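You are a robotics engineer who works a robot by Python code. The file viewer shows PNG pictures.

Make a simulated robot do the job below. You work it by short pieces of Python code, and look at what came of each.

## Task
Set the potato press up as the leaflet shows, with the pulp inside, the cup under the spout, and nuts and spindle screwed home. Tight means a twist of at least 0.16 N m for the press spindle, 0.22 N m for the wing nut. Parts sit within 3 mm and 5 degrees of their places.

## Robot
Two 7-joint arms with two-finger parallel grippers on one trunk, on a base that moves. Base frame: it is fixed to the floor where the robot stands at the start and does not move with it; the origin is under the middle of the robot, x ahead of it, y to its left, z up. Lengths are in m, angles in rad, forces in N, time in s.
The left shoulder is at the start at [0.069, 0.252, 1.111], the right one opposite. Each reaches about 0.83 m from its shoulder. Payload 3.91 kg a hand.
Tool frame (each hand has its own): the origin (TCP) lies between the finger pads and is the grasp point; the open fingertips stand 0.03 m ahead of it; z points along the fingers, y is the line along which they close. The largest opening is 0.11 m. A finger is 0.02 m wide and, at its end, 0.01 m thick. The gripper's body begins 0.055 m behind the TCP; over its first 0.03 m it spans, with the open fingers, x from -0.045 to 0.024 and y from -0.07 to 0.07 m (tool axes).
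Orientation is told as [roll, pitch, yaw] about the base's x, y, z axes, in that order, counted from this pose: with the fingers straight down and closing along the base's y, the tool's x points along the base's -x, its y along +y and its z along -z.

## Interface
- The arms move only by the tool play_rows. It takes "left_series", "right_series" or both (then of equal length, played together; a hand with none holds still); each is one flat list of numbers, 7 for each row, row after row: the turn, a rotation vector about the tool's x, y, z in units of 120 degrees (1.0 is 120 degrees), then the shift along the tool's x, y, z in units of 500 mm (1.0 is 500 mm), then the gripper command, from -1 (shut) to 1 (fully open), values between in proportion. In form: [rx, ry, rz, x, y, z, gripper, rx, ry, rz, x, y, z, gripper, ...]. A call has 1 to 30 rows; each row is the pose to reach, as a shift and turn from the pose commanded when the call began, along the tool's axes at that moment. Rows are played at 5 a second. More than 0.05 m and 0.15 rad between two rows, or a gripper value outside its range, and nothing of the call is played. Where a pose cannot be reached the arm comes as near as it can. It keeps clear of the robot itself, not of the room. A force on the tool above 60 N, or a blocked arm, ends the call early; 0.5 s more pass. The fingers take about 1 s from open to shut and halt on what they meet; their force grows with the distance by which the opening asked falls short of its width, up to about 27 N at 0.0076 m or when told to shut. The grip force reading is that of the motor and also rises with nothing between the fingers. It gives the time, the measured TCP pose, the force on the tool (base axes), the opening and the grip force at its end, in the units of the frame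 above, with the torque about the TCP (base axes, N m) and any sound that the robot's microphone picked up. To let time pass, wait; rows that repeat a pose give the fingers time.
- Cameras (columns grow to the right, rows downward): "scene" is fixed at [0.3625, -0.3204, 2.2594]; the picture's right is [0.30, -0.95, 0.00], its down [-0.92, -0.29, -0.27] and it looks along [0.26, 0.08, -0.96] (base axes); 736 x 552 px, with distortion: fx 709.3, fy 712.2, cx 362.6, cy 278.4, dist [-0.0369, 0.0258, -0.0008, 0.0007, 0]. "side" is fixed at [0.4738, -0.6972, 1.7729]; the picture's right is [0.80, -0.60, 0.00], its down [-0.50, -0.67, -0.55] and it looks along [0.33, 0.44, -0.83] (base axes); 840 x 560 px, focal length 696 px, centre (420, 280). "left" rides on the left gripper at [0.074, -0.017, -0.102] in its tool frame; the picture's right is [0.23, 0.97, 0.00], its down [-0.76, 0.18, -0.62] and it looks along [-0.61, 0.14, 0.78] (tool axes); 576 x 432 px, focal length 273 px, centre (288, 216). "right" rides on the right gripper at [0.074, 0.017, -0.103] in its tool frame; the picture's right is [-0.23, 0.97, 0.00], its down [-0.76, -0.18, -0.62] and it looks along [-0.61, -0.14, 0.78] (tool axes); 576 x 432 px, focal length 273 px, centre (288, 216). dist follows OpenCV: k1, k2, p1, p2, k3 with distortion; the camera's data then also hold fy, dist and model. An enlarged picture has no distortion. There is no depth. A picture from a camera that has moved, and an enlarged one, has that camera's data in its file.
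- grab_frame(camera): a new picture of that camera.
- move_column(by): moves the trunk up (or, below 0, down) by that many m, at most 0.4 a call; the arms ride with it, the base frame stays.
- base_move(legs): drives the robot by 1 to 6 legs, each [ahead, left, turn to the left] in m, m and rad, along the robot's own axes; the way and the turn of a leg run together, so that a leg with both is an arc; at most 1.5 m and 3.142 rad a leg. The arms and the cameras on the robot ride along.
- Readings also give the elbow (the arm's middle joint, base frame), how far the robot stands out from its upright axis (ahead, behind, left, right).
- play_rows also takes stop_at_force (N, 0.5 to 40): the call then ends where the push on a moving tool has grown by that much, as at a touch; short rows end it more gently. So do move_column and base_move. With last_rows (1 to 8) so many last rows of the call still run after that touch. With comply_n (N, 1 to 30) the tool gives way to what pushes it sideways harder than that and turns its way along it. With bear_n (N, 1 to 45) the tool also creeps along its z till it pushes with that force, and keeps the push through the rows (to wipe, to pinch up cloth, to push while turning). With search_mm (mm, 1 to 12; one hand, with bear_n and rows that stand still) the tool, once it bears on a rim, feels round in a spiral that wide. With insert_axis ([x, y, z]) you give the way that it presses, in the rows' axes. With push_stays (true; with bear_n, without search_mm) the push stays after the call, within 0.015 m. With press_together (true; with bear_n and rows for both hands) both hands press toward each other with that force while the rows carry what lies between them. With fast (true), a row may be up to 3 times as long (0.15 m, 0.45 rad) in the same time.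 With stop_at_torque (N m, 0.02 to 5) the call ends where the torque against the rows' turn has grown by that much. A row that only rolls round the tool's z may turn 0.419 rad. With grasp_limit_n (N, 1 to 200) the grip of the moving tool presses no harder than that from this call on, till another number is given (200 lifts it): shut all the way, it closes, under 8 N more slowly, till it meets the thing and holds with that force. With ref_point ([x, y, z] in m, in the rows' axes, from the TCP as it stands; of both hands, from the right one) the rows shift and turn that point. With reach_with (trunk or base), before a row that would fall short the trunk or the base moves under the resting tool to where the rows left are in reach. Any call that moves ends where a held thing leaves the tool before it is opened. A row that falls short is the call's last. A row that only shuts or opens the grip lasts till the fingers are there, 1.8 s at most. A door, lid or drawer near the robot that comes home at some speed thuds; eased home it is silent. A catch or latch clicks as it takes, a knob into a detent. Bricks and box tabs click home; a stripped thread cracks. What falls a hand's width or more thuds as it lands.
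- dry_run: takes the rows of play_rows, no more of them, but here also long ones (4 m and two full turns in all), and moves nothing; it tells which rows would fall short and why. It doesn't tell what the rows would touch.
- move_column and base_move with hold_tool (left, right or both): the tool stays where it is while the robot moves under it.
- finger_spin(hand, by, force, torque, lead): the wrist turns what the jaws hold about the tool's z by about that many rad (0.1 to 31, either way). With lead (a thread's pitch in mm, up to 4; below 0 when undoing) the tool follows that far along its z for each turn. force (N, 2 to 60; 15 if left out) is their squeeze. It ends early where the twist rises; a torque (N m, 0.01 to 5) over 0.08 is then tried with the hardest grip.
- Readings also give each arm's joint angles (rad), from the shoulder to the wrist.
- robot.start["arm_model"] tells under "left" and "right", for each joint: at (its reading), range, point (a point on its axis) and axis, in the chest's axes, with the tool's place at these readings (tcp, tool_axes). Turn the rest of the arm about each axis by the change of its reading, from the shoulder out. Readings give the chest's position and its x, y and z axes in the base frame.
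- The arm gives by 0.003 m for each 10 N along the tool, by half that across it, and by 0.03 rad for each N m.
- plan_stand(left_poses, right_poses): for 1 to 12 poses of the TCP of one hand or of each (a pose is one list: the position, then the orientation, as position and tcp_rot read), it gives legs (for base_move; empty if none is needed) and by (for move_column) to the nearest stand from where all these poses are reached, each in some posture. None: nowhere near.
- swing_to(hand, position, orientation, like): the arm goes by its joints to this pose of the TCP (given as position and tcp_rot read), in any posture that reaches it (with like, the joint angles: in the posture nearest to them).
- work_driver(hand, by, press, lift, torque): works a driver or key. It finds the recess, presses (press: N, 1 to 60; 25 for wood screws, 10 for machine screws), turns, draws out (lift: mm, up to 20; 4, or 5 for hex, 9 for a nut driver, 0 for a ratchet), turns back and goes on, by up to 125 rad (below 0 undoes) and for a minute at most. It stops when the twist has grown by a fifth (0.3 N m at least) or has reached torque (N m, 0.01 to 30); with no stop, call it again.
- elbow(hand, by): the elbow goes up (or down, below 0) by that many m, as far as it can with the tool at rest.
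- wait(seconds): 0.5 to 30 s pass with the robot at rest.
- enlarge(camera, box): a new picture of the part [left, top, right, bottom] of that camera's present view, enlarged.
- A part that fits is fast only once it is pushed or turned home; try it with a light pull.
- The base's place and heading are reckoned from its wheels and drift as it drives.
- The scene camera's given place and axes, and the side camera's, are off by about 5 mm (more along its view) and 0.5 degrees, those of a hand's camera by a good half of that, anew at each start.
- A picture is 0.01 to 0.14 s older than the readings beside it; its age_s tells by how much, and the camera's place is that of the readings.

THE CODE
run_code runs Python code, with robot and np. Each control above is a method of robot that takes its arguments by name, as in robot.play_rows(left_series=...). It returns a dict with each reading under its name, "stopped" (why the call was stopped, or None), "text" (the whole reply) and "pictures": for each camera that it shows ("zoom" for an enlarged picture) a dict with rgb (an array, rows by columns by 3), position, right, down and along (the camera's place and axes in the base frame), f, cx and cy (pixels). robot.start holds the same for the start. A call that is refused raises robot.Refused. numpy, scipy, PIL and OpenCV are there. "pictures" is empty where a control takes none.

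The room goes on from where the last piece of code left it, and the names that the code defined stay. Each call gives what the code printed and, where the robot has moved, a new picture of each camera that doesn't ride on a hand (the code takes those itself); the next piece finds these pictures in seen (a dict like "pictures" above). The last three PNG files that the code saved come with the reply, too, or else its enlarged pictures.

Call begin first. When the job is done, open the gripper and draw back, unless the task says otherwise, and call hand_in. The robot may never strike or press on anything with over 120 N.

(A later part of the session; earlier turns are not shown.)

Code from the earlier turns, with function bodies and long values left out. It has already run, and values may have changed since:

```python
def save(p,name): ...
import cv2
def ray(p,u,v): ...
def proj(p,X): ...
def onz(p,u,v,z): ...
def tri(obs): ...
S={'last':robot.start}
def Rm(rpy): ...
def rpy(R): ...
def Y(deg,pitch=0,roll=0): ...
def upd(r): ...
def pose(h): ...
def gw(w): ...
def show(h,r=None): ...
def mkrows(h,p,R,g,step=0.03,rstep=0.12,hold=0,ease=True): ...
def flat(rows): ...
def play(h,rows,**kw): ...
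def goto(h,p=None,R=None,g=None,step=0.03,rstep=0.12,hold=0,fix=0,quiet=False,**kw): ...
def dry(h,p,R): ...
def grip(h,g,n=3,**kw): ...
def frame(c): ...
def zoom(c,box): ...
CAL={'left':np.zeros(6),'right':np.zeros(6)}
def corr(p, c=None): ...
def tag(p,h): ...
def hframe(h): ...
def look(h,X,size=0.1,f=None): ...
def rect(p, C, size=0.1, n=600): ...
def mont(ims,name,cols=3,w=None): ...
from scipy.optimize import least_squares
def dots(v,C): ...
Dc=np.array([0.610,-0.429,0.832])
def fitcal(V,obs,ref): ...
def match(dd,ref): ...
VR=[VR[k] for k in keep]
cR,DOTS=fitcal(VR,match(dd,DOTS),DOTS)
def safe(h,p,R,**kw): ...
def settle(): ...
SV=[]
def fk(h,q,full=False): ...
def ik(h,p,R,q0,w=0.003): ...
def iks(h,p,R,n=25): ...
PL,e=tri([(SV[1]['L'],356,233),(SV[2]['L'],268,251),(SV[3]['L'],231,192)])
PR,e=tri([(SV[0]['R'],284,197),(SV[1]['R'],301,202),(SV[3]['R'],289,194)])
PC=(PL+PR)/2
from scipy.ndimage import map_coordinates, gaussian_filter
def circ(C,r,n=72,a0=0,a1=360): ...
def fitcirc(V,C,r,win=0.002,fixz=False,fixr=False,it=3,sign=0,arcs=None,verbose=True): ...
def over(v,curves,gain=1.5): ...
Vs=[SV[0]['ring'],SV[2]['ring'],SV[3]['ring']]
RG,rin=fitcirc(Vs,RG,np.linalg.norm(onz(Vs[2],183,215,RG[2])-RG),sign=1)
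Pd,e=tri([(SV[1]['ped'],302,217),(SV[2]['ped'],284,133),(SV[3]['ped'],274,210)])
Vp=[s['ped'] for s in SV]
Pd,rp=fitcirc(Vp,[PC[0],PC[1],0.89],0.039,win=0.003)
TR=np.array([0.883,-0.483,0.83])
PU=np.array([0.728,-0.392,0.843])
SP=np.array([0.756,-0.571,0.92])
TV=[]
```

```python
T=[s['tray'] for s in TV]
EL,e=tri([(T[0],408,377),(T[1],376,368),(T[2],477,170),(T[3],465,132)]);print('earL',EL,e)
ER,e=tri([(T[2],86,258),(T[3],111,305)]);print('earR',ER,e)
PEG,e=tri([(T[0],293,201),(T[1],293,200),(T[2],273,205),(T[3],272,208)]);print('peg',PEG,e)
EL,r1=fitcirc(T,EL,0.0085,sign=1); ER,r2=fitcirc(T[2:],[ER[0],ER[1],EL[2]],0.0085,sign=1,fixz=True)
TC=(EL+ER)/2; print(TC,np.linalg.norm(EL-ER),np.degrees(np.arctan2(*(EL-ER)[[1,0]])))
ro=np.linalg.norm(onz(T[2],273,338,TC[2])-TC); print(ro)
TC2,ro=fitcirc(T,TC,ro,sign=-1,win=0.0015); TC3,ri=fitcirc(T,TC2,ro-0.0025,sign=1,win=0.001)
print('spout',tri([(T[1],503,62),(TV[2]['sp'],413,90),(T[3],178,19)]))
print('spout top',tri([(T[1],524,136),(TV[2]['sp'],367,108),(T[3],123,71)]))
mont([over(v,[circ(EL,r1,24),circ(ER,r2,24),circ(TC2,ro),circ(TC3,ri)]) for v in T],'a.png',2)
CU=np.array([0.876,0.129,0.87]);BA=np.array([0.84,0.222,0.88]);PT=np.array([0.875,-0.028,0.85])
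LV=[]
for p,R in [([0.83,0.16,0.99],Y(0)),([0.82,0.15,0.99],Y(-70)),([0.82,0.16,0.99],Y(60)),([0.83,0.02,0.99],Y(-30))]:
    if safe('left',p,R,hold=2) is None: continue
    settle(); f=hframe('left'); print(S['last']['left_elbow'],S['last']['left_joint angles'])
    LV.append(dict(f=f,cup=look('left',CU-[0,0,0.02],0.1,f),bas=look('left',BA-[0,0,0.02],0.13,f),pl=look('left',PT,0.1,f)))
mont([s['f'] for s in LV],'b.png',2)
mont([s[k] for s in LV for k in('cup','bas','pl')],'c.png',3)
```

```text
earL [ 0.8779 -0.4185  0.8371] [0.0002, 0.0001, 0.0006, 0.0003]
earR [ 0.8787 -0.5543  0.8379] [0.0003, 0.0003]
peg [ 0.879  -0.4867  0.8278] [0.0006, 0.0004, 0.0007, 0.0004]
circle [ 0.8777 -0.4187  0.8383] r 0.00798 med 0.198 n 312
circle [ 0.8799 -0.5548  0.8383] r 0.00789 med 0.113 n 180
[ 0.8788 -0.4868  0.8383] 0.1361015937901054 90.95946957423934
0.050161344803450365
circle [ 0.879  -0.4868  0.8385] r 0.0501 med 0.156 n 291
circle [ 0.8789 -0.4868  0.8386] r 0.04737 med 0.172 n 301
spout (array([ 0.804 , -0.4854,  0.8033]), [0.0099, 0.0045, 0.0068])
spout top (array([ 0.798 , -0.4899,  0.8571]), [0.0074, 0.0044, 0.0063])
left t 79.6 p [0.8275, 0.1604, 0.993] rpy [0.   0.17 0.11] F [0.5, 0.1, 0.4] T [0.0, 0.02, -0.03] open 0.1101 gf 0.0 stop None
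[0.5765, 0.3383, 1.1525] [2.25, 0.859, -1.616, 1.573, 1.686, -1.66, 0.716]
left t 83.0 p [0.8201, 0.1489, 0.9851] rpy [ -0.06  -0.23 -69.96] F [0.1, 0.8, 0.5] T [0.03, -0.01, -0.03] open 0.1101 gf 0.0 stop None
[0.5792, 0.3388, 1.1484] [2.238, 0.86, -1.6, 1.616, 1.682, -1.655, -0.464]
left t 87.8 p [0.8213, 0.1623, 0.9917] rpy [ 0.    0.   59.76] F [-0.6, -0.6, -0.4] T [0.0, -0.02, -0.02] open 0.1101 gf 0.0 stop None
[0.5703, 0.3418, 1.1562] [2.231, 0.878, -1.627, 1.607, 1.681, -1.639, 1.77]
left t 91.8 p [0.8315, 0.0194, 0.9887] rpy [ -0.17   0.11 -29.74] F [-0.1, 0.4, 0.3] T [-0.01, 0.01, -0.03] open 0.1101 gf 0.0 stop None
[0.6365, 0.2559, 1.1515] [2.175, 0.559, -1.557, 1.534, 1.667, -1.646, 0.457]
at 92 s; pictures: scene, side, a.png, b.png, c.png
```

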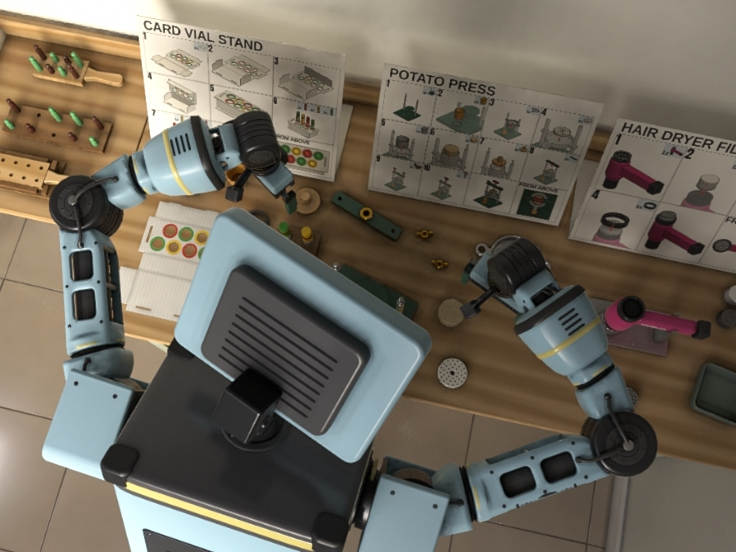

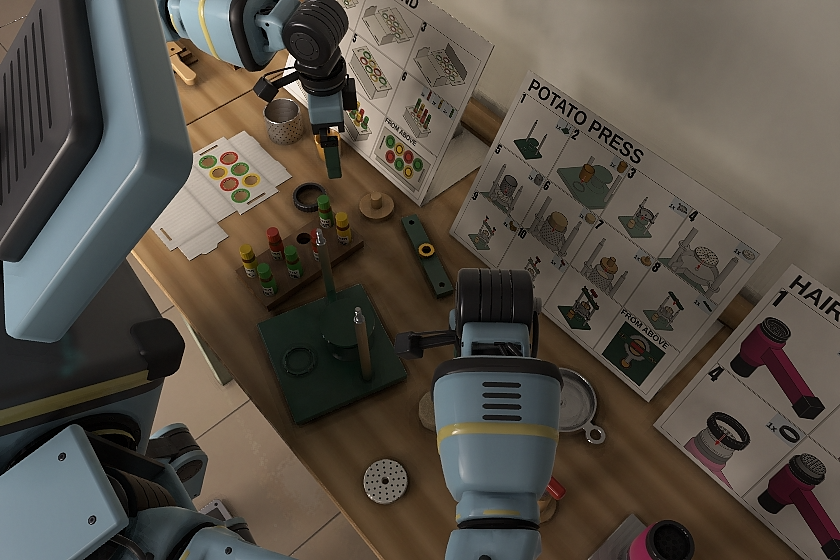

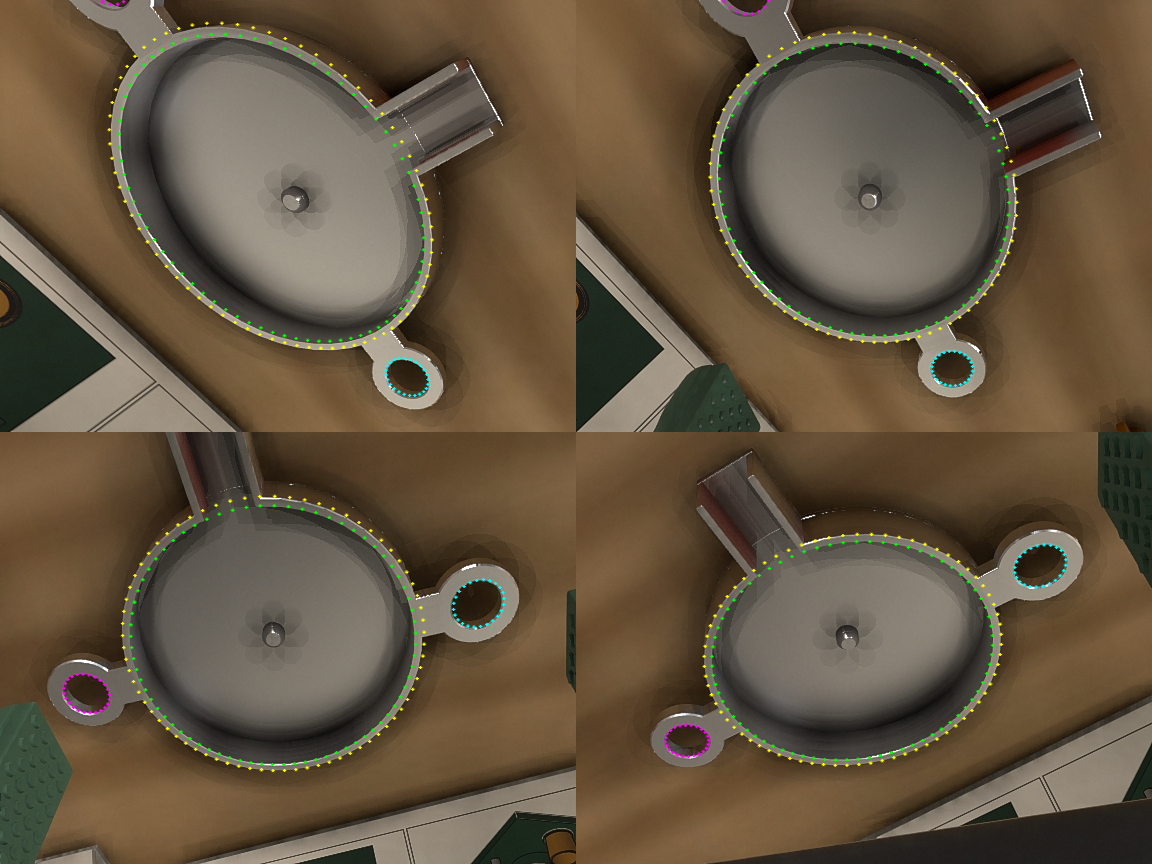

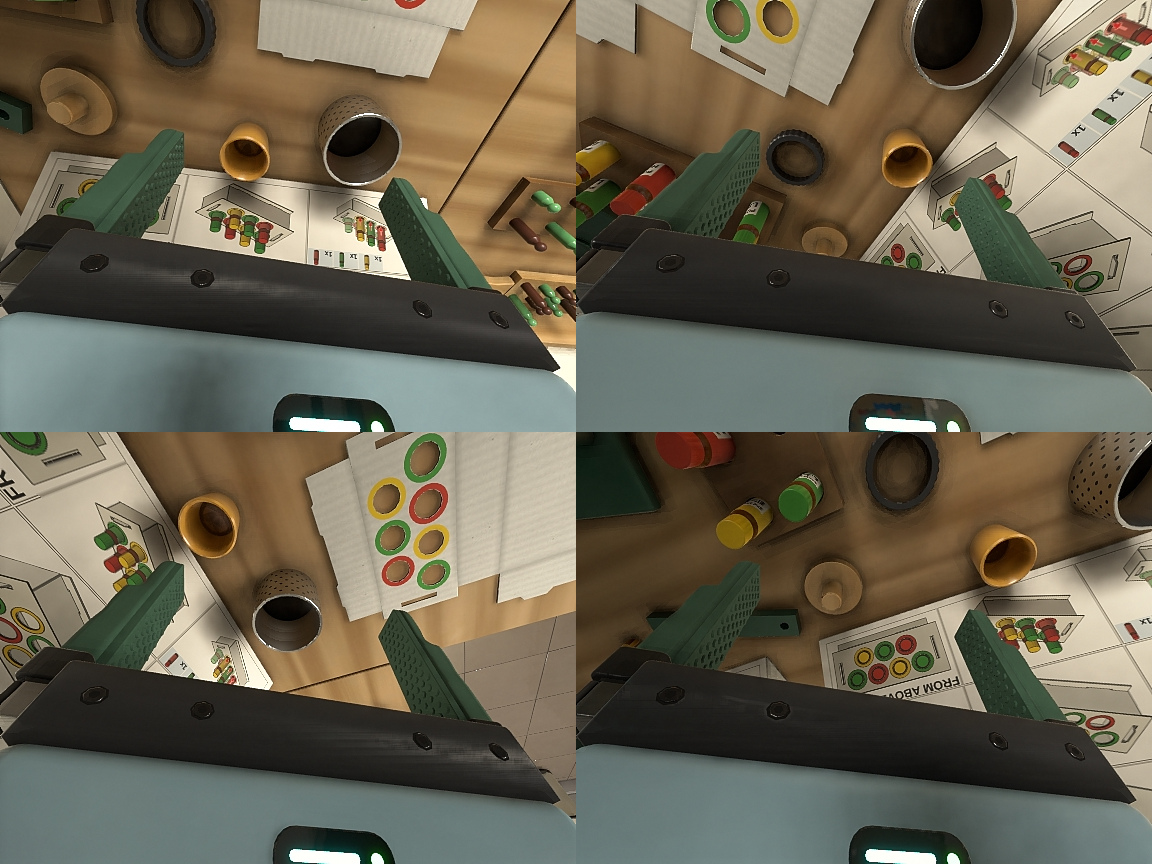

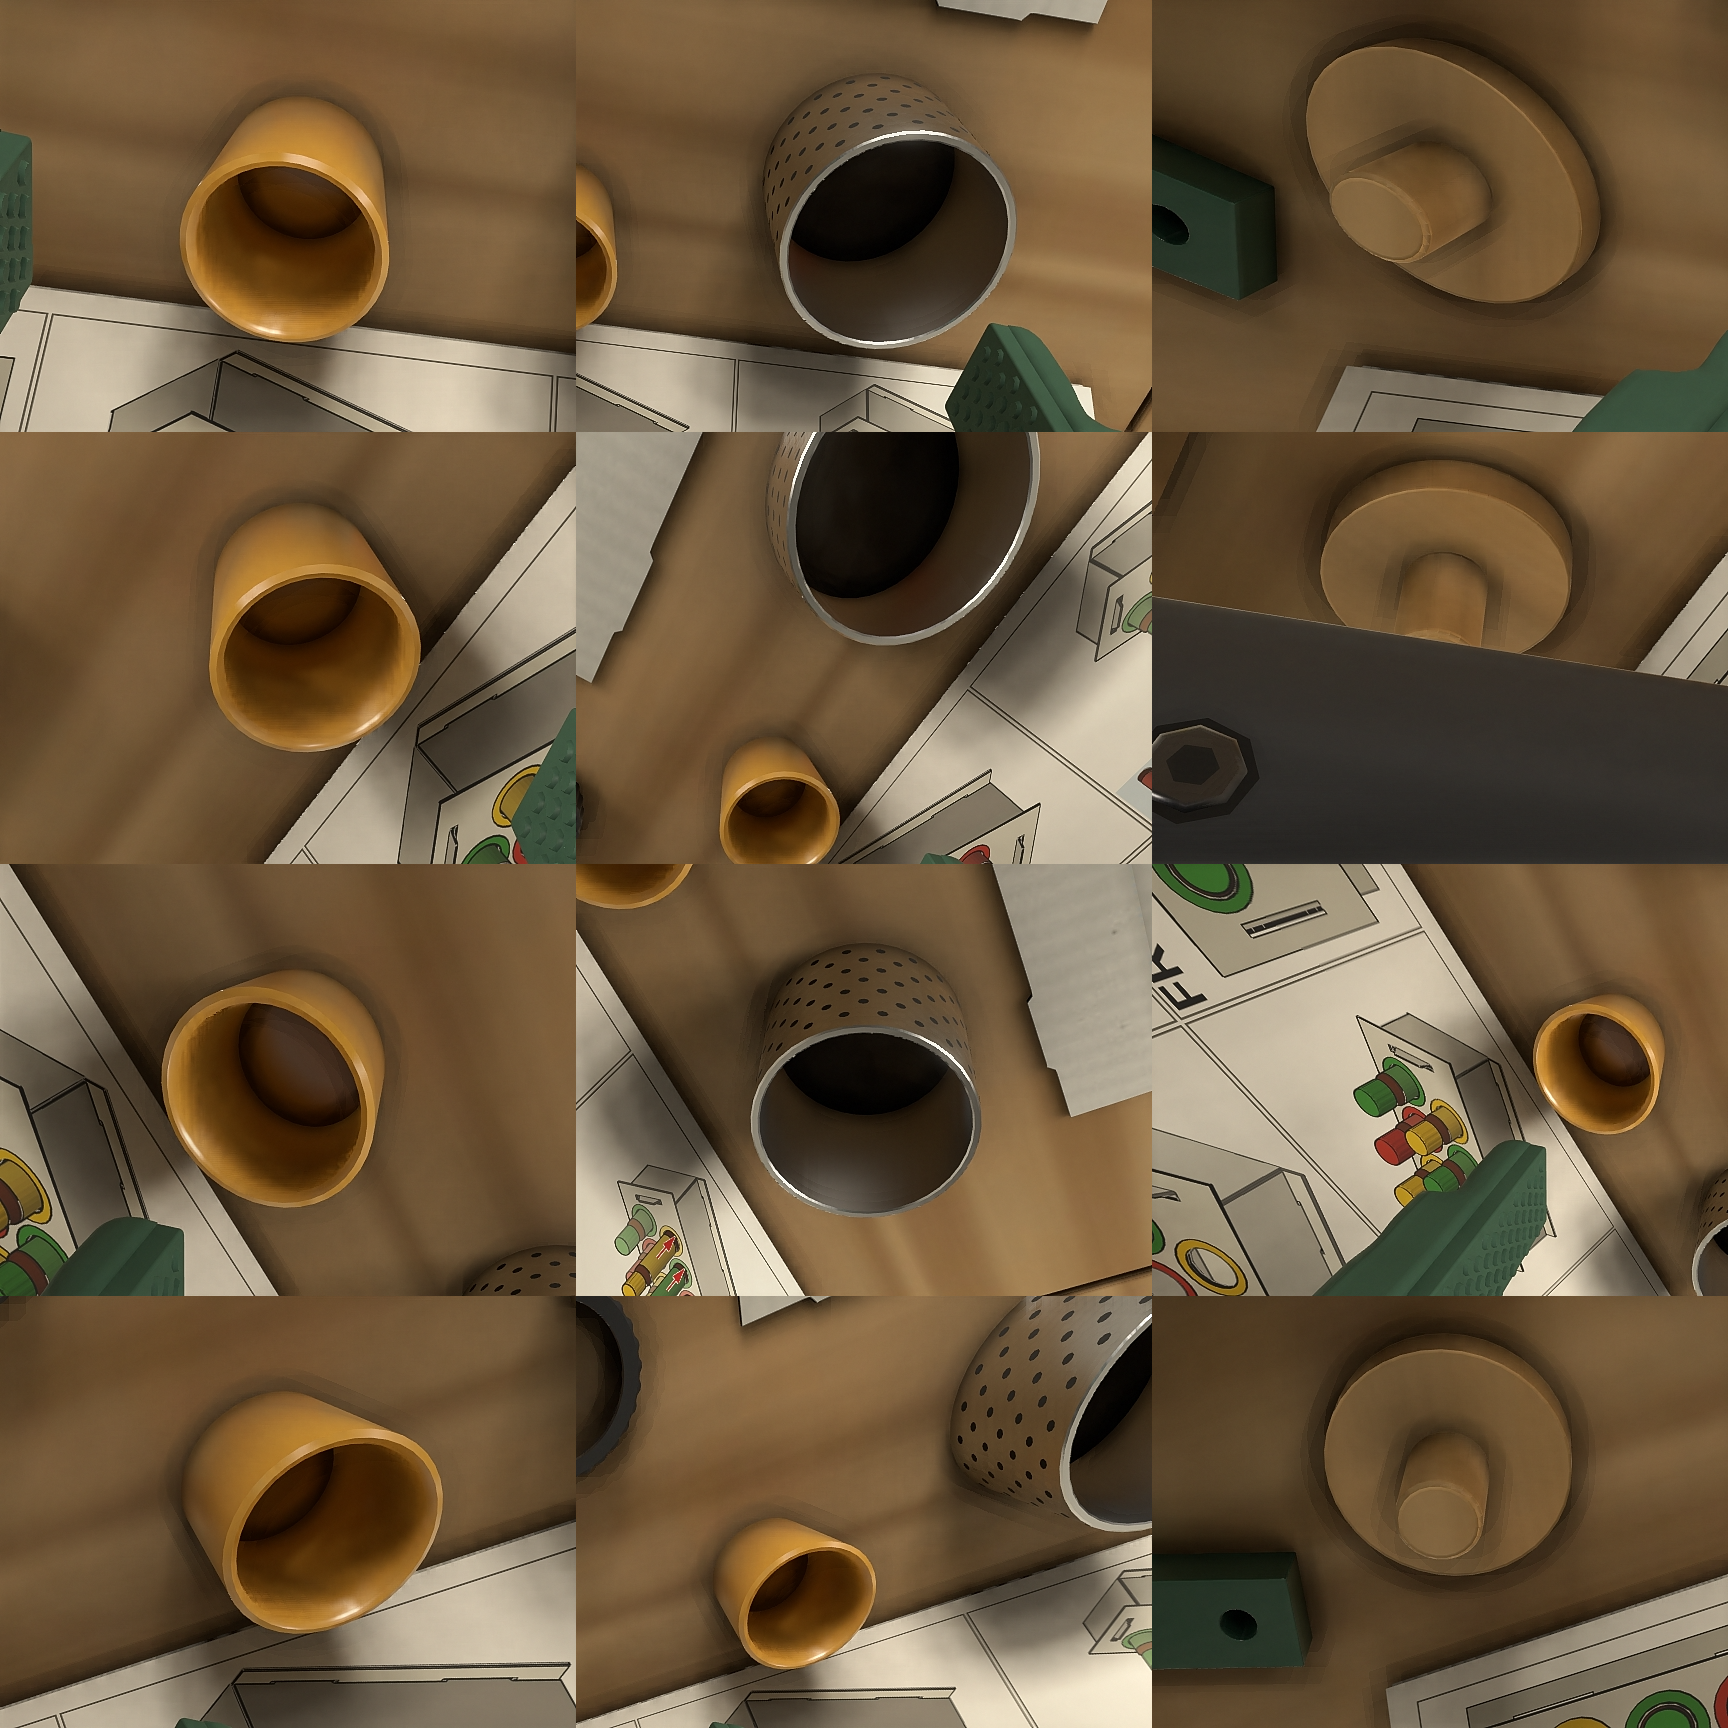

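```python
safe('right',[0.72,-0.52,1.05],Y(0))
safe('left',[0.78,-0.02,1.11],Y(-30))
SL=[]
for p,R in [([0.68,-0.215,1.10],Y(-10)),([0.67,-0.20,1.10],Y(-75)),([0.66,-0.20,1.10],Y(-150))]:
    if safe('left',p,R,hold=2) is None: continue
    settle(); f=hframe('left'); print(S['last']['left_elbow'],S['last']['left_joint angles'])
    SL.append(dict(f=f,L=look('left',PL,0.04,f),R=look('left',PR,0.04,f),ring=look('left',RG,0.07,f)))
mont([over(s[k],[circ(PL,0.003,12),circ(PR,0.003,12),circ(RG,rin,24)],1.2) for s in SL for k in('L','R','ring')],'b.png',3)
```

```text
right t 93.5 p [0.7204, -0.5175, 1.0487] rpy [0.11 0.   0.  ] F [-0.8, 0.0, 0.3] T [-0.03, -0.01, 0.01] open 0.11 gf 0.2 stop None
left t 94.9 p [0.777, -0.0197, 1.1103] rpy [  0.34  -0.29 -30.19] F [-0.2, 0.1, 0.3] T [-0.03, 0.01, 0.01] open 0.1101 gf 0.0 stop None
left t 97.4 p [0.6834, -0.2154, 1.1035] rpy [-0.23  0.34 -9.97] F [0.1, 0.0, 0.1] T [-0.03, -0.01, 0.01] open 0.1101 gf 0.1 stop None
[0.6466, 0.089, 1.2494] [2.443, 0.035, -1.478, 1.545, 1.958, -1.677, 1.372]
left t 100.3 p [0.6682, -0.2005, 1.0957] rpy [  0.17  -0.06 -74.94] F [-0.2, -0.1, -0.2] T [-0.04, 0.02, -0.02] open 0.1101 gf 0.0 stop None
[0.6615, 0.0978, 1.2188] [2.347, 0.066, -1.358, 1.648, 1.871, -1.773, 0.333]
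left t 103.5 p [0.6612, -0.2011, 1.1006] rpy [  -0.23   -0.06 -150.29] F [1.0, -0.3, -0.4] T [-0.02, 0.02, -0.02] open 0.1101 gf 0.0 stop None
[0.6542, 0.1003, 1.2343] [2.388, 0.073, -1.389, 1.662, 1.92, -1.738, -0.977]
at 104 s; pictures: scene, side, b.png
```

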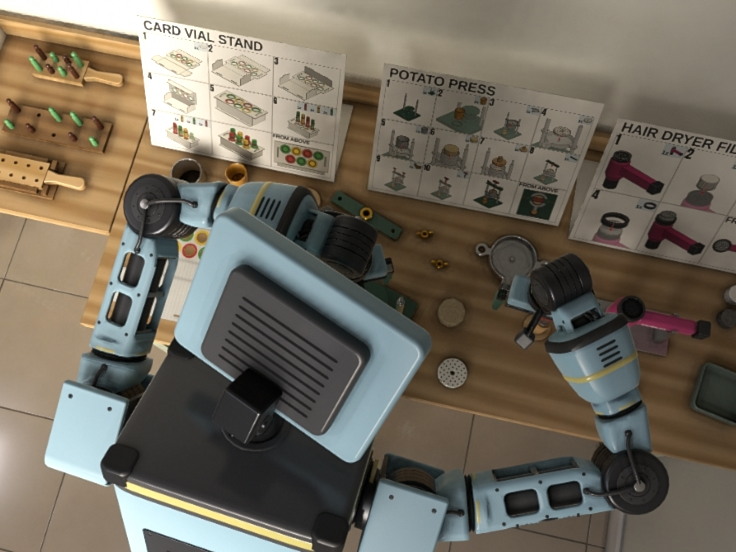

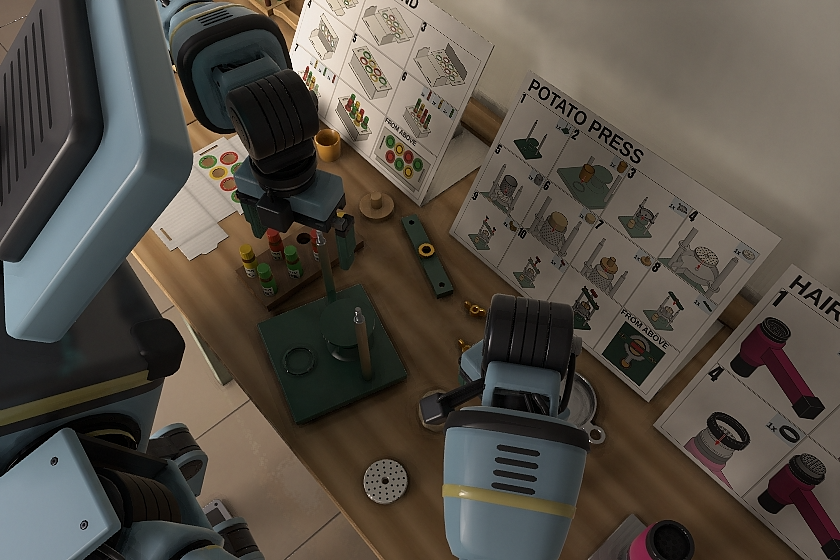

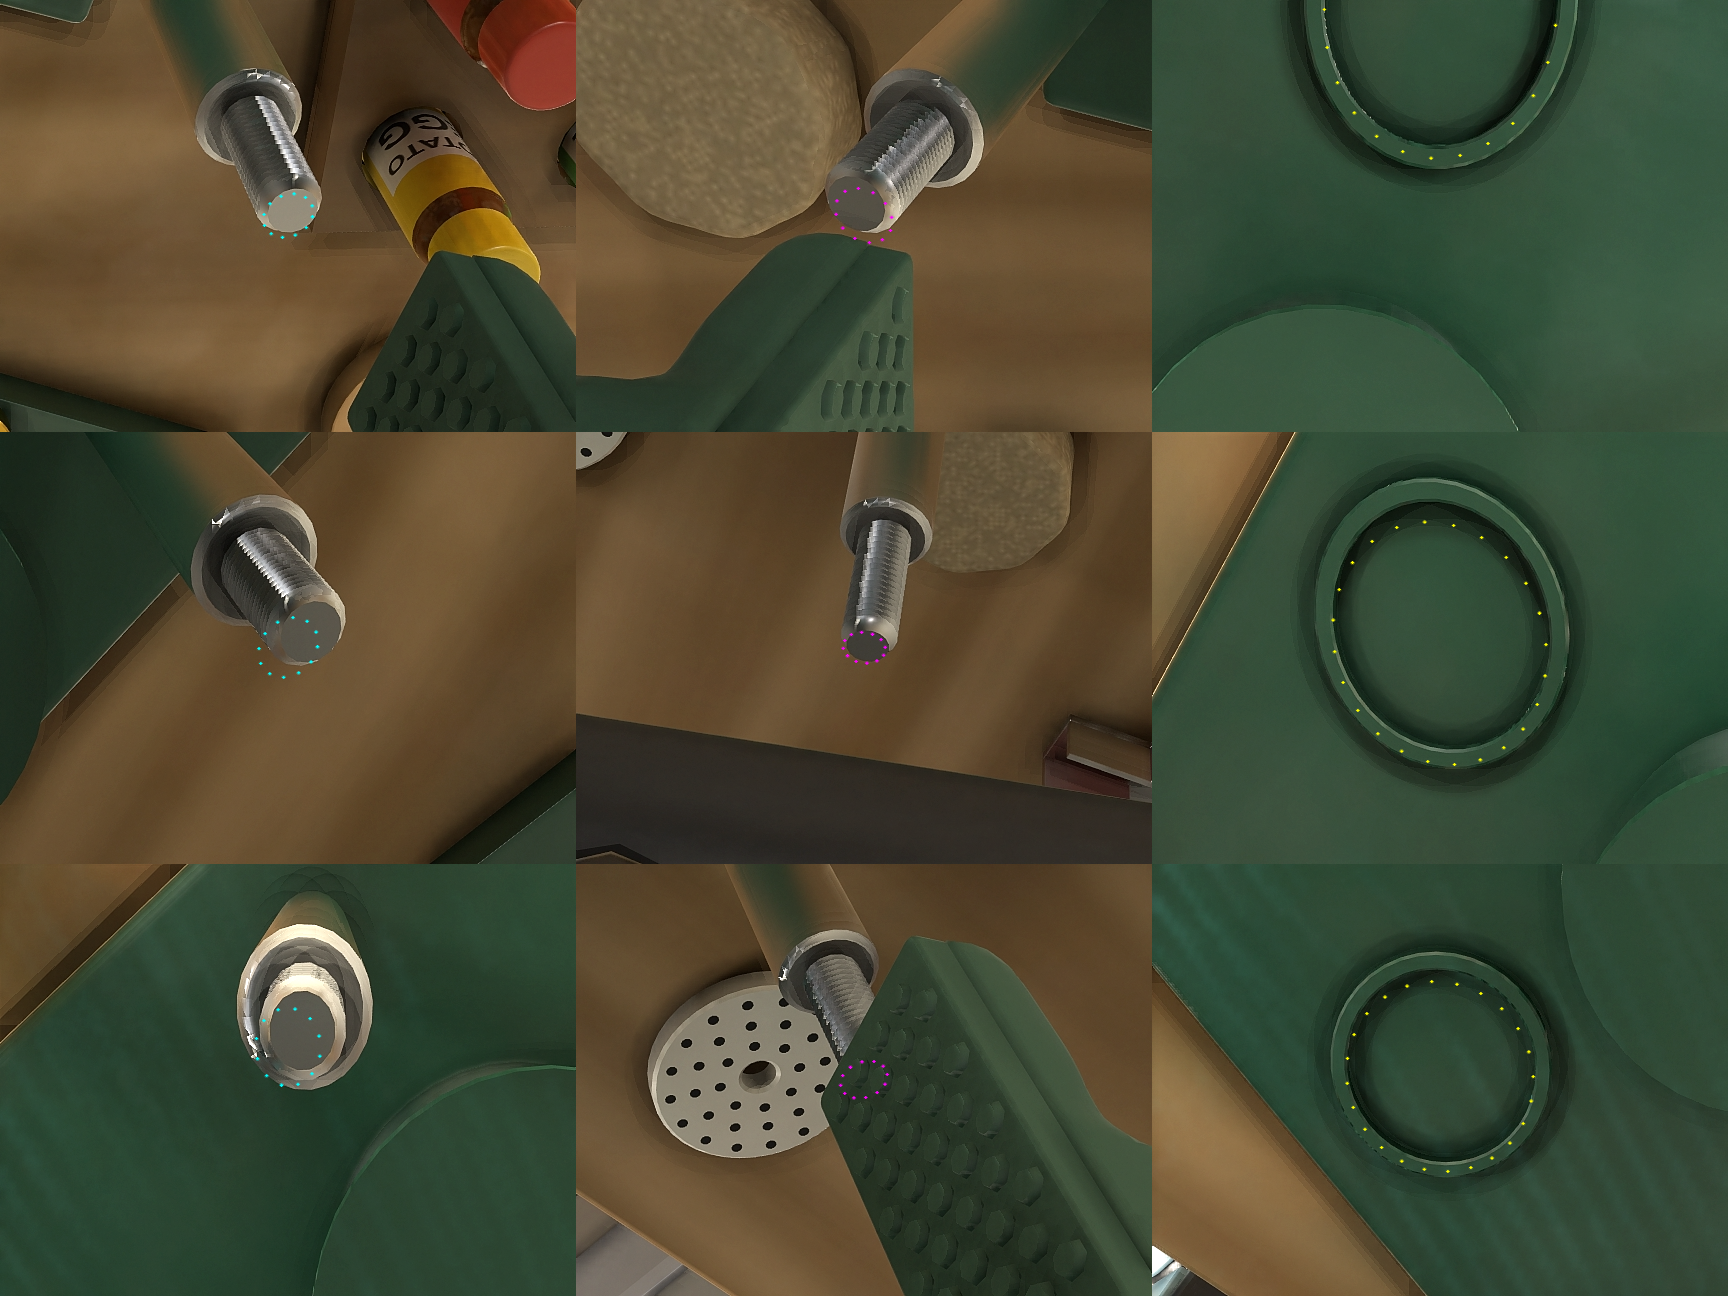

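```python
def edgepts(v,C,r,win=0.0015,sign=0,arc=(0,360),n=60):
    im=gaussian_filter(np.log(np.asarray(v['rgb']).astype(float)+8),(1,1,0))
    ds=np.linspace(-win,win,41); uv=np.array([proj(v,circ(C,r+d,n,*arc)) for d in ds])
    ok=((uv[...,0]>2)&(uv[...,0]<im.shape[1]-2)&(uv[...,1]>2)&(uv[...,1]<im.shape[0]-2)).all(0)
    val=np.stack([map_coordinates(im[...,c],[uv[...,1]-.5,uv[...,0]-.5],order=1) for c in range(3)],-1)
    gr=np.gradient(val,axis=0); g=np.linalg.norm(gr,axis=-1) if sign==0 else sign*gr.mean(-1)
    j=g.argmax(0); return uv[j,np.arange(n)][ok&(j>0)&(j<40)]
def backz(v,P,z):
    P=np.atleast_2d(P); d=((P[:,0:1]-v['cx'])/v['f'])*v['right']+((P[:,1:2]-v['cy'])/v.get('fy',v['f']))*v['down']+v['along']
    return v['position']+d*((z-v['position'][2])/d[:,2:3])
def centre1(v,uv,z,r,sign=1,win=0.002):
    # centre pixel of a horizontal circle in one view
    C=onz(v,*uv,z)
    for w in(win,win*0.6,win*0.4):
        P=edgepts(v,C,r,w,sign); X=backz(v,P,z)
        s=least_squares(lambda x:(np.linalg.norm(X[:,:2]-x[:2],axis=1)-x[2])*1000,np.r_[C[:2],r],loss='cauchy',f_scale=0.15,x_scale=0.001)
        C=np.r_[s.x[:2],z]; r=s.x[2]
    return proj(v,C)[0],r,np.median(np.abs(s.fun))
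OB=[]
def add(name,v,uv,sig=1.0): OB.append((name,v,np.array(uv,float),sig))
for v,uv in [(SV[1]['L'],(356,233)),(SV[2]['L'],(268,251)),(SV[3]['L'],(231,192)),(SL[0]['L'],(290,210)),(SL[1]['L'],(311,198)),(SL[2]['L'],(301,166))]: add('PL',v,uv,1.5)
for v,uv in [(SV[0]['R'],(284,197)),(SV[1]['R'],(301,202)),(SV[3]['R'],(289,194)),(SL[0]['R'],(281,204)),(SL[1]['R'],(291,214))]: add('PR',v,uv,1.5)
for v,uv in [(SV[0]['ring'],(300,226)),(SV[3]['ring'],(271,215)),(SL[1]['ring'],(290,192)),(SL[2]['ring'],(288,197))]:
    c=centre1(v,uv,0.837,0.0205); print('ring',c); add('RG',v,c[0])
for v,uv in zip([s['cup'] for s in LV],[(284,247),(315,227),(270,233),(333,236)]):
    c=centre1(v,uv,0.866,0.0215); print('cup',c); add('CU',v,c[0])
for v,uv in [(LV[0]['bas'],(322,240)),(LV[2]['bas'],(290,258))]:
    c=centre1(v,uv,0.878,0.031); print('bas',c); add('BA',v,c[0])
for v,uv in [(LV[0]['pl'],(225,218)),(LV[3]['pl'],(286,225))]: add('PT',v,uv,1.5)
for v,uv in zip(T,[(408,377),(376,368),(477,170),(465,132)]): add('EL',v,uv)
for v,uv in zip(T,[(293,201),(293,200),(273,205),(272,208)]): add('PEG',v,uv)
for v in VR:
    d=dots(corr(v),Dc)
    for j in (0,15,20,35):
        k=np.argmin([np.linalg.norm(X-DOTS[j]) for _,X in d]); add('d%d'%j,v,d[k][0],0.3)
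def BAfit(OB,sp=0.0003,sr=0.0012):
    names=sorted({o[0] for o in OB}); keys=sorted({(o[1]['hand'],)+tuple(o[1]['tcp']) for o in OB})
    X0=np.array([tri([(corr(v),*uv) for n,v,uv,s in OB if n==nm])[0] for nm in names])
    ki=[keys.index((o[1]['hand'],)+tuple(o[1]['tcp'])) for o in OB]; ni=[names.index(o[0]) for o in OB]
    def res(x):
        c={'left':x[:6],'right':x[6:12]}; X=x[12:12+X0.size].reshape(-1,3); e=x[12+X0.size:].reshape(-1,6)
        out=[(proj(corr(v,c[v['hand']]+e[k]),X[j])[0]-uv)/s for (n,v,uv,s),k,j in zip(OB,ki,ni)]
        out+=[x[:3]/.003,x[3:6]/.005,x[6:9]/.003,x[9:12]/.005,e[:,:3].ravel()/sp,e[:,3:].ravel()/sr]
        return np.concatenate(out)
    s=least_squares(res,np.r_[CAL['left'],CAL['right'],X0.ravel(),np.zeros(6*len(keys))],x_scale=0.001,max_nfev=8)
    sd_=np.sqrt(np.diag(np.linalg.inv(s.jac.T@s.jac)))
    print('L',s.x[:6],sd_[:6]);print('R',s.x[6:12],sd_[6:12]); print('chi2',np.sum(s.fun**2),'dof',len(s.fun)-len(s.x))
    X=dict(zip(names,s.x[12:12+X0.size].reshape(-1,3)))
    for n,k in zip(names,range(99)): print(n,X[n],sd_[12+3*k:15+3*k])
    return s.x[:6],s.x[6:12],X
cL,cR,XX=BAfit(OB)
```

```text
ring (array([298.9091, 230.6466]), np.float64(0.02067097830964607), np.float64(0.08266221122318201))
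ring (array([271.0568, 221.0087]), np.float64(0.020700348947002775), np.float64(0.09302688542599073))
ring (array([289.8853, 198.5272]), np.float64(0.020737632491016414), np.float64(0.03644377580770686))
ring (array([289.5818, 204.475 ]), np.float64(0.020780216006703985), np.float64(0.08628007098373039))
cup (array([284.9624, 253.2   ]), np.float64(0.020052750700158807), np.float64(0.09117667282987005))
cup (array([314.6836, 230.5068]), np.float64(0.01962889565081476), np.float64(0.13193128822807862))
cup (array([269.5227, 242.3731]), np.float64(0.021336445391948202), np.float64(0.06767294118136848))
cup (array([335.7758, 241.8509]), np.float64(0.020908299432885826), np.float64(0.13064604493900553))
bas (array([320.5679, 249.5045]), np.float64(0.030836172621142886), np.float64(0.052073274242031564))
bas (array([289.9635, 264.7138]), np.float64(0.030763645344792867), np.float64(0.07372127770811226))
L [-0.0015 -0.0011  0.0016 -0.0048 -0.0033 -0.0022] [0.0005 0.0004 0.001  0.0015 0.0021 0.0022]
R [ 0.0005  0.0009  0.0024  0.0029  0.0006 -0.0014] [0.0003 0.0003 0.0009 0.0011 0.0014 0.0018]
chi2 94.34374996311455 dof 106
BA [0.8424 0.23   0.8762] [0.0007 0.001  0.0021]
CU [0.8784 0.132  0.8649] [0.0005 0.0003 0.0014]
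EL [ 0.8779 -0.4187  0.8374] [0.0006 0.0004 0.0014]
PEG [ 0.8789 -0.4867  0.8282] [0.0006 0.0003 0.0015]
PL [ 0.7035 -0.1563  1.0278] [0.0002 0.0003 0.001 ]
PR [ 0.6764 -0.2905  1.0288] [0.0002 0.0002 0.001 ]
PT [ 0.8745 -0.0278  0.8577] [0.001  0.0009 0.0019]
RG [ 0.6094 -0.2075  0.8383] [0.0003 0.0003 0.0016]
d0 [ 0.5851 -0.4263  0.8302] [0.0002 0.0002 0.001 ]
d15 [ 0.6096 -0.4113  0.8302] [0.0002 0.0002 0.001 ]
d20 [ 0.61   -0.4472  0.8302] [0.0002 0.0002 0.001 ]
d35 [ 0.6346 -0.4322  0.8302] [0.0002 0.0002 0.001 ]
at 104 s; pictures: none, as the robot has not moved
```

```python
CAL['left']=cL;CAL['right']=cR
PL,PR,RG=XX['PL'],XX['PR'],XX['RG'];PC=(PL+PR)/2
cu=[corr(s['cup']) for s in LV]; ba=[corr(s['bas']) for s in LV]; pl=[corr(LV[k]['pl']) for k in(0,1,3)]
CU,rc=fitcirc(cu,XX['CU'],0.0205,sign=1,win=0.001); CUo,rco=fitcirc(cu,CU,0.023,win=0.001)
BA,rb=fitcirc(ba,XX['BA'],0.031,sign=1,win=0.001); BAo,rbo=fitcirc(ba,BA,0.033,win=0.001,sign=-1)
PT,rk=fitcirc([pl[0],pl[2]],XX['PT'],0.008,win=0.001)
PT2,rpl=fitcirc(pl,[PT[0],PT[1],0.83],0.029,win=0.002)
ZT=0.819
mont([over(v,[circ(CU,rc,36),circ(CUo,rco,36),circ([CU[0],CU[1],ZT],0.019,36)],1) for v in cu[:3]]+[over(v,[circ(BA,rb,36),circ(BAo,rbo,36),circ([BA[0],BA[1],ZT],rbo,36)],1) for v in ba[:3]]+[over(v,[circ(PT,rk,18),circ(PT2,rpl,36),circ([PT2[0],PT2[1],ZT],rpl,36)],1) for v in pl],'a.png',3)
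pu=[corr(TV[k]['pulp']) for k in(0,1,3)]
mont([rect(v,[0.728,-0.392,0.842],0.09,450) for v in pu],'b.png',3)
```

```text
circle [0.8783 0.1324 0.8641] r 0.02029 med 0.192 n 255
circle [0.8786 0.1322 0.8629] r 0.02314 med 0.087 n 282
circle [0.8425 0.2294 0.8774] r 0.03123 med 0.173 n 195
circle [0.8426 0.2284 0.8785] r 0.03297 med 0.186 n 193
circle [ 0.8748 -0.0273  0.8583] r 0.00875 med 0.166 n 134
circle [ 0.8743 -0.0269  0.8315] r 0.02986 med 0.204 n 181
at 104 s; pictures: a.png, b.png
```

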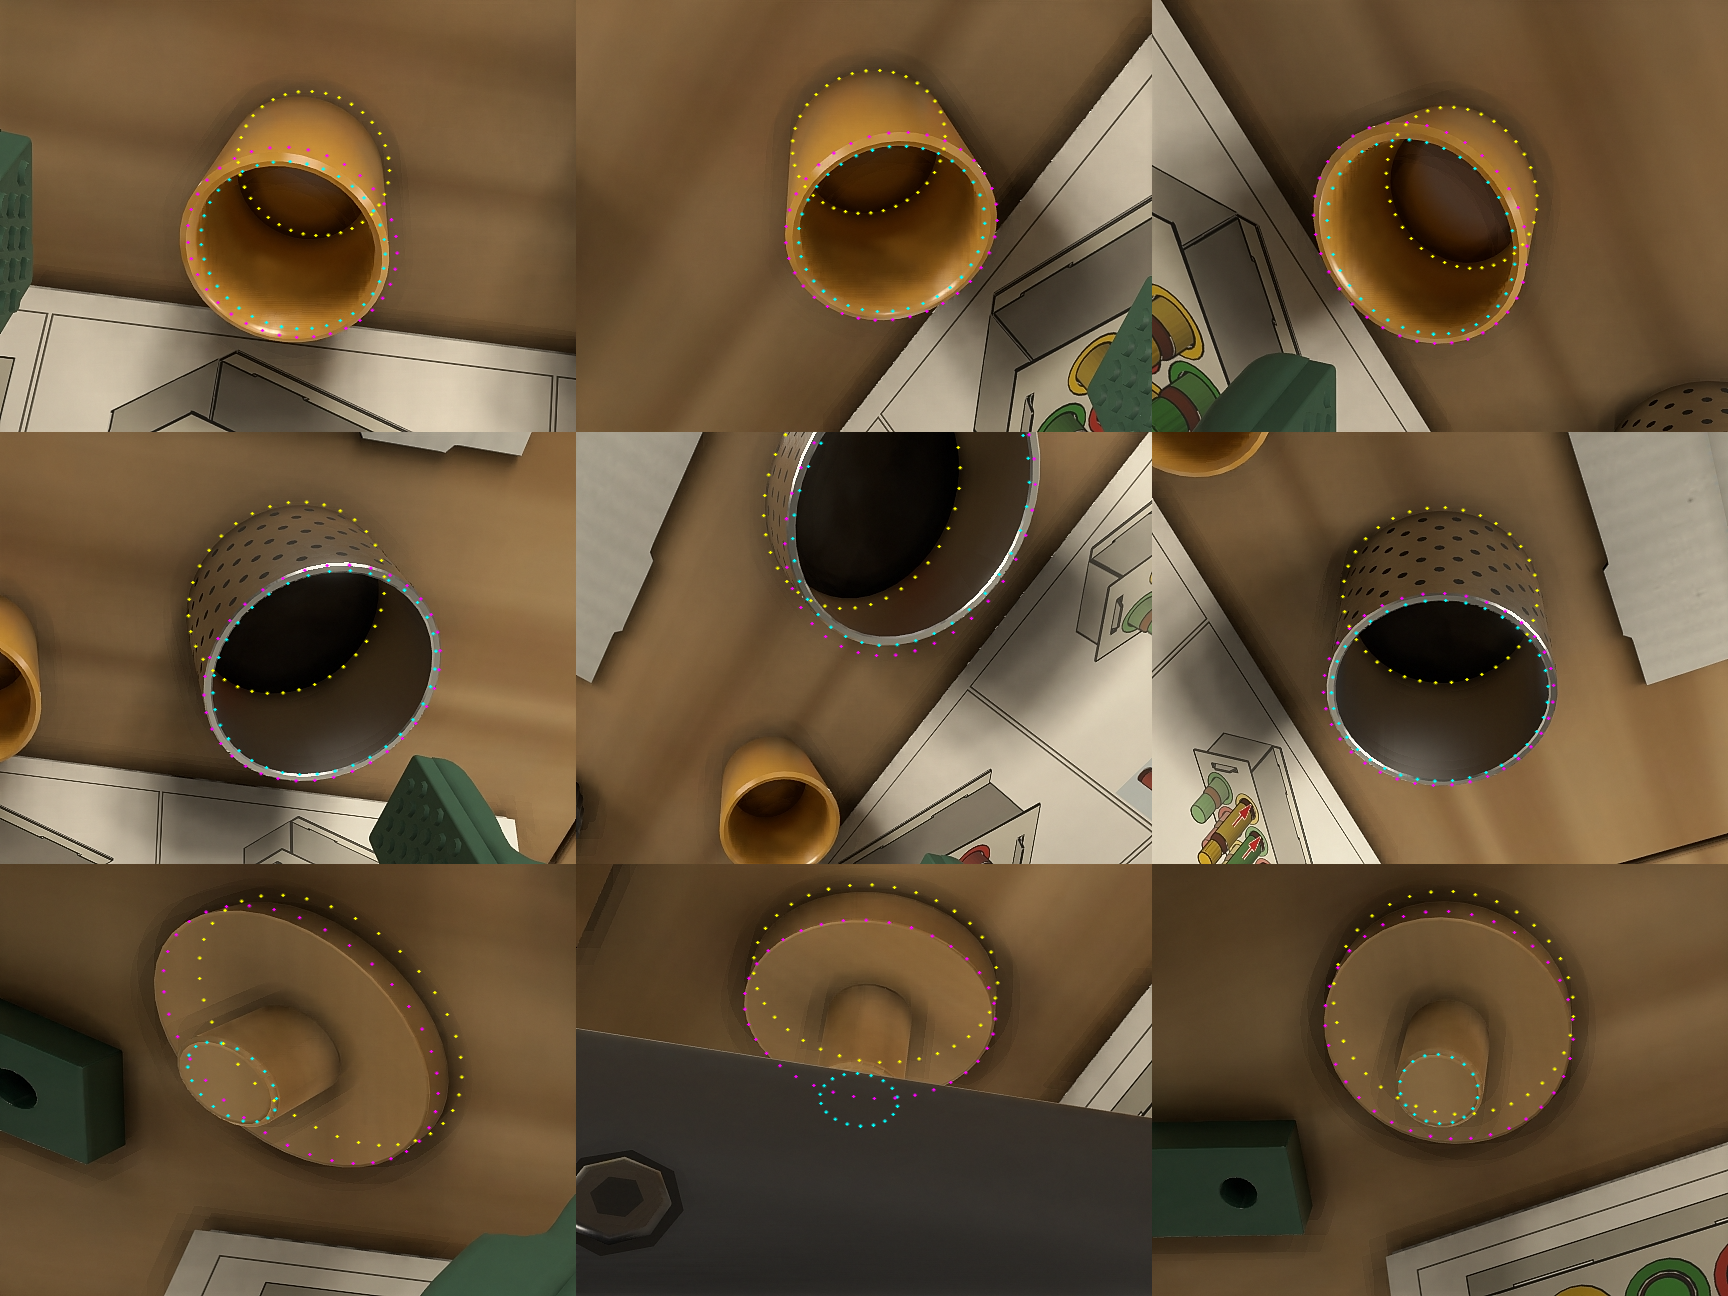

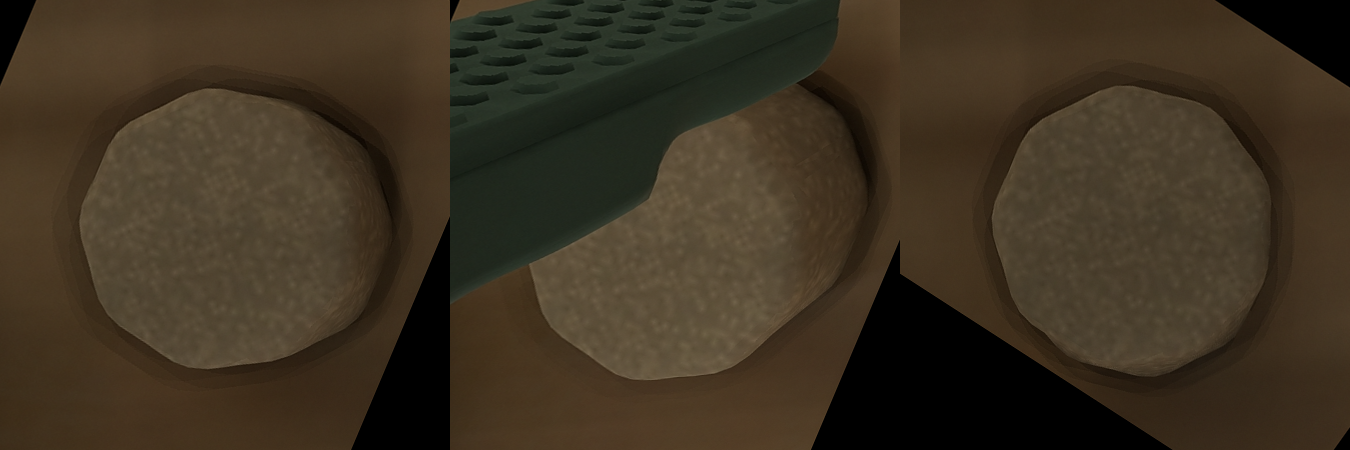

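```python
def box_pts(h,xr,yr,zr,n=12):
    p,R=pose(h); P=[]
    for t in np.linspace(0,1,n):
        for a in(0,1):
            for b in(0,1):
                P+=[[xr[0]+t*(xr[1]-xr[0]),yr[a],zr[b]],[xr[a],yr[0]+t*(yr[1]-yr[0]),zr[b]],[xr[a],yr[b],zr[0]+t*(zr[1]-zr[0])]]
    return p+np.array(P)@R.T
safe('left',[0.72,-0.10,1.12],Y(-10))
# right camera looks sideways at the left hand
tgt=[0.72,-0.40,1.12]
print(dry('right',tgt,Y(90,-45)))
safe('right',tgt,Y(90,-45),hold=2); settle()
f=hframe('right'); v=look('right',[0.72,-0.10,1.22],0.3,f)
cv=[box_pts('left',(-.045,.024),(-.07,.07),(-.085,-.055)),box_pts('left',(.064,.084),(-.027,-.007),(-.112,-.092),4)]
mont([over(f,cv),over(v,cv)],'a.png',2)
z=zoom('side',[200,0,440,240]); mont([over(z,cv)],'b.png',1)
```

```text
left t 108.6 p [0.7184, -0.0998, 1.1214] rpy [-0.29 -0.06 -9.85] F [0.0, -1.3, -0.1] T [0.01, 0.02, 0.01] open 0.1101 gf 0.0 stop None
every row is in reach
right t 112.2 p [0.7182, -0.4001, 1.1189] rpy [  0.23 -44.4   89.9 ] F [0.6, 0.5, -0.1] T [0.0, -0.05, -0.03] open 0.11 gf 0.1 stop None
at 113 s; pictures: scene, side, a.png, b.png
```

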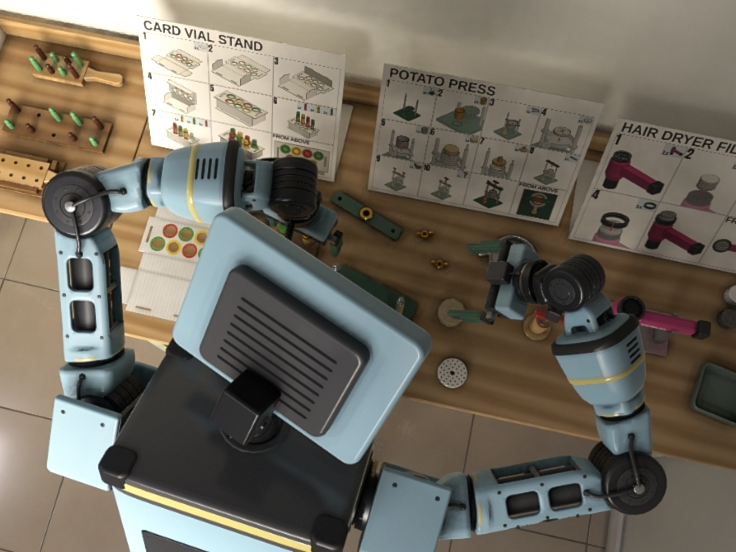

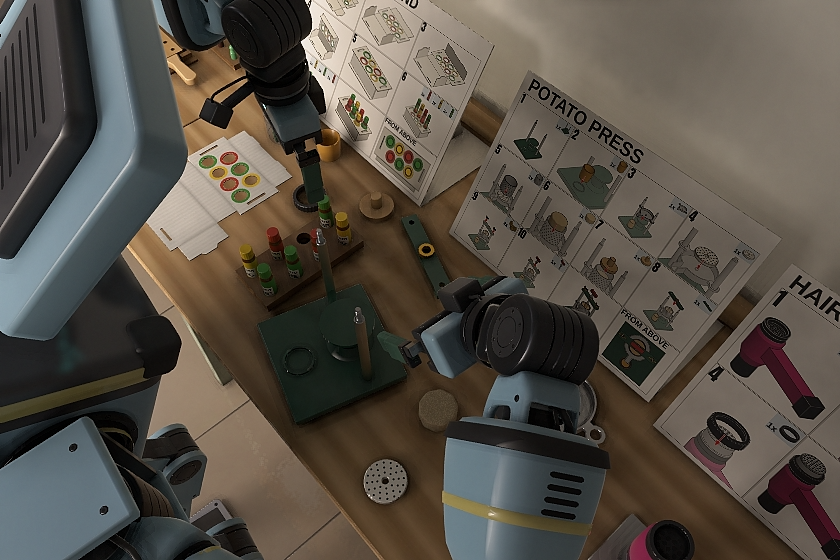

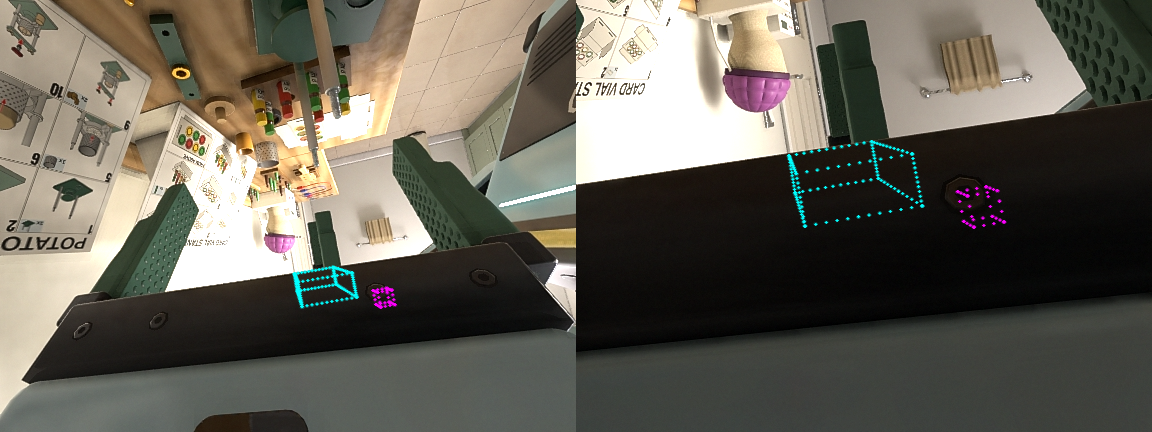

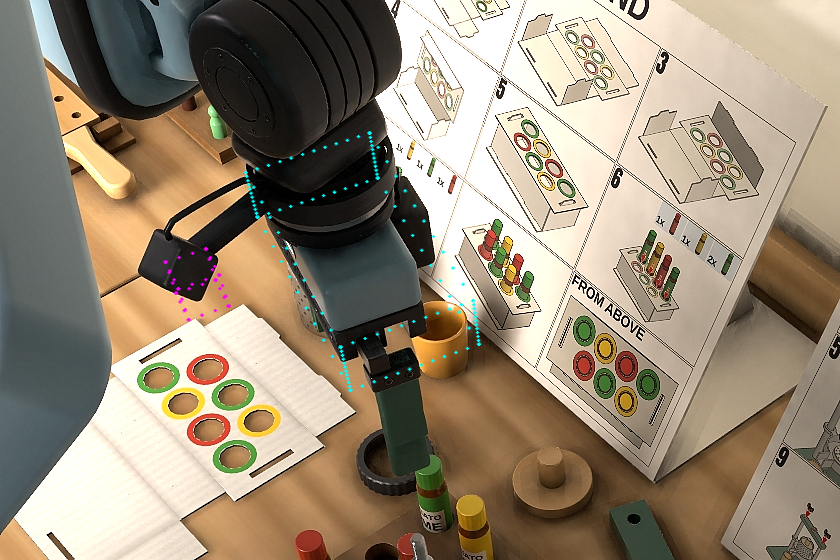

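```python
tgt=[0.72,-0.36,1.20]
safe('right',tgt,Y(90,-80),hold=2); settle()
f=hframe('right'); v=look('right',[0.72,-0.10,1.20],0.27,f)
cv=[box_pts('left',(-.045,.024),(-.07,.07),(-.085,-.055)),box_pts('left',(.064,.084),(-.027,-.007),(-.112,-.092),4)]
p,R=pose('left')
def rectplane(v,O,ex,ey,w,h,s=0.0004):
    j,i=np.meshgrid(np.arange(int(w/s)),np.arange(int(h/s)))
    X=(np.array(O)+(j[...,None]*s-w/2)*np.array(ex)+(i[...,None]*s-h/2)*np.array(ey)).reshape(-1,3)
    uv=proj(v,X).reshape(i.shape+(2,)).astype(np.float32)-0.5
    return cv2.remap(np.ascontiguousarray(v['rgb']).astype(np.uint8),uv[...,0],uv[...,1],cv2.INTER_CUBIC)
im=rectplane(v,p+R@[0,0,-0.08],R[:,0],R[:,2],0.24,0.24)
im=np.clip(im*1.6,0,255).astype(np.uint8)
for k in range(0,600,50): cv2.line(im,(k,0),(k,600),(255,255,0) if k==300 else (120,120,0),1); cv2.line(im,(0,k),(600,k),(255,255,0) if k==500 else (120,120,0),1)
mont([over(v,cv),im],'a.png',2)
```

```text
right t 114.4 p [0.7195, -0.3594, 1.2013] rpy [ -1.26 -80.27  91.21] F [-1.0, 0.7, -0.3] T [0.0, -0.01, 0.02] open 0.11 gf 0.1 stop None
at 115 s; pictures: scene, side, a.png
```

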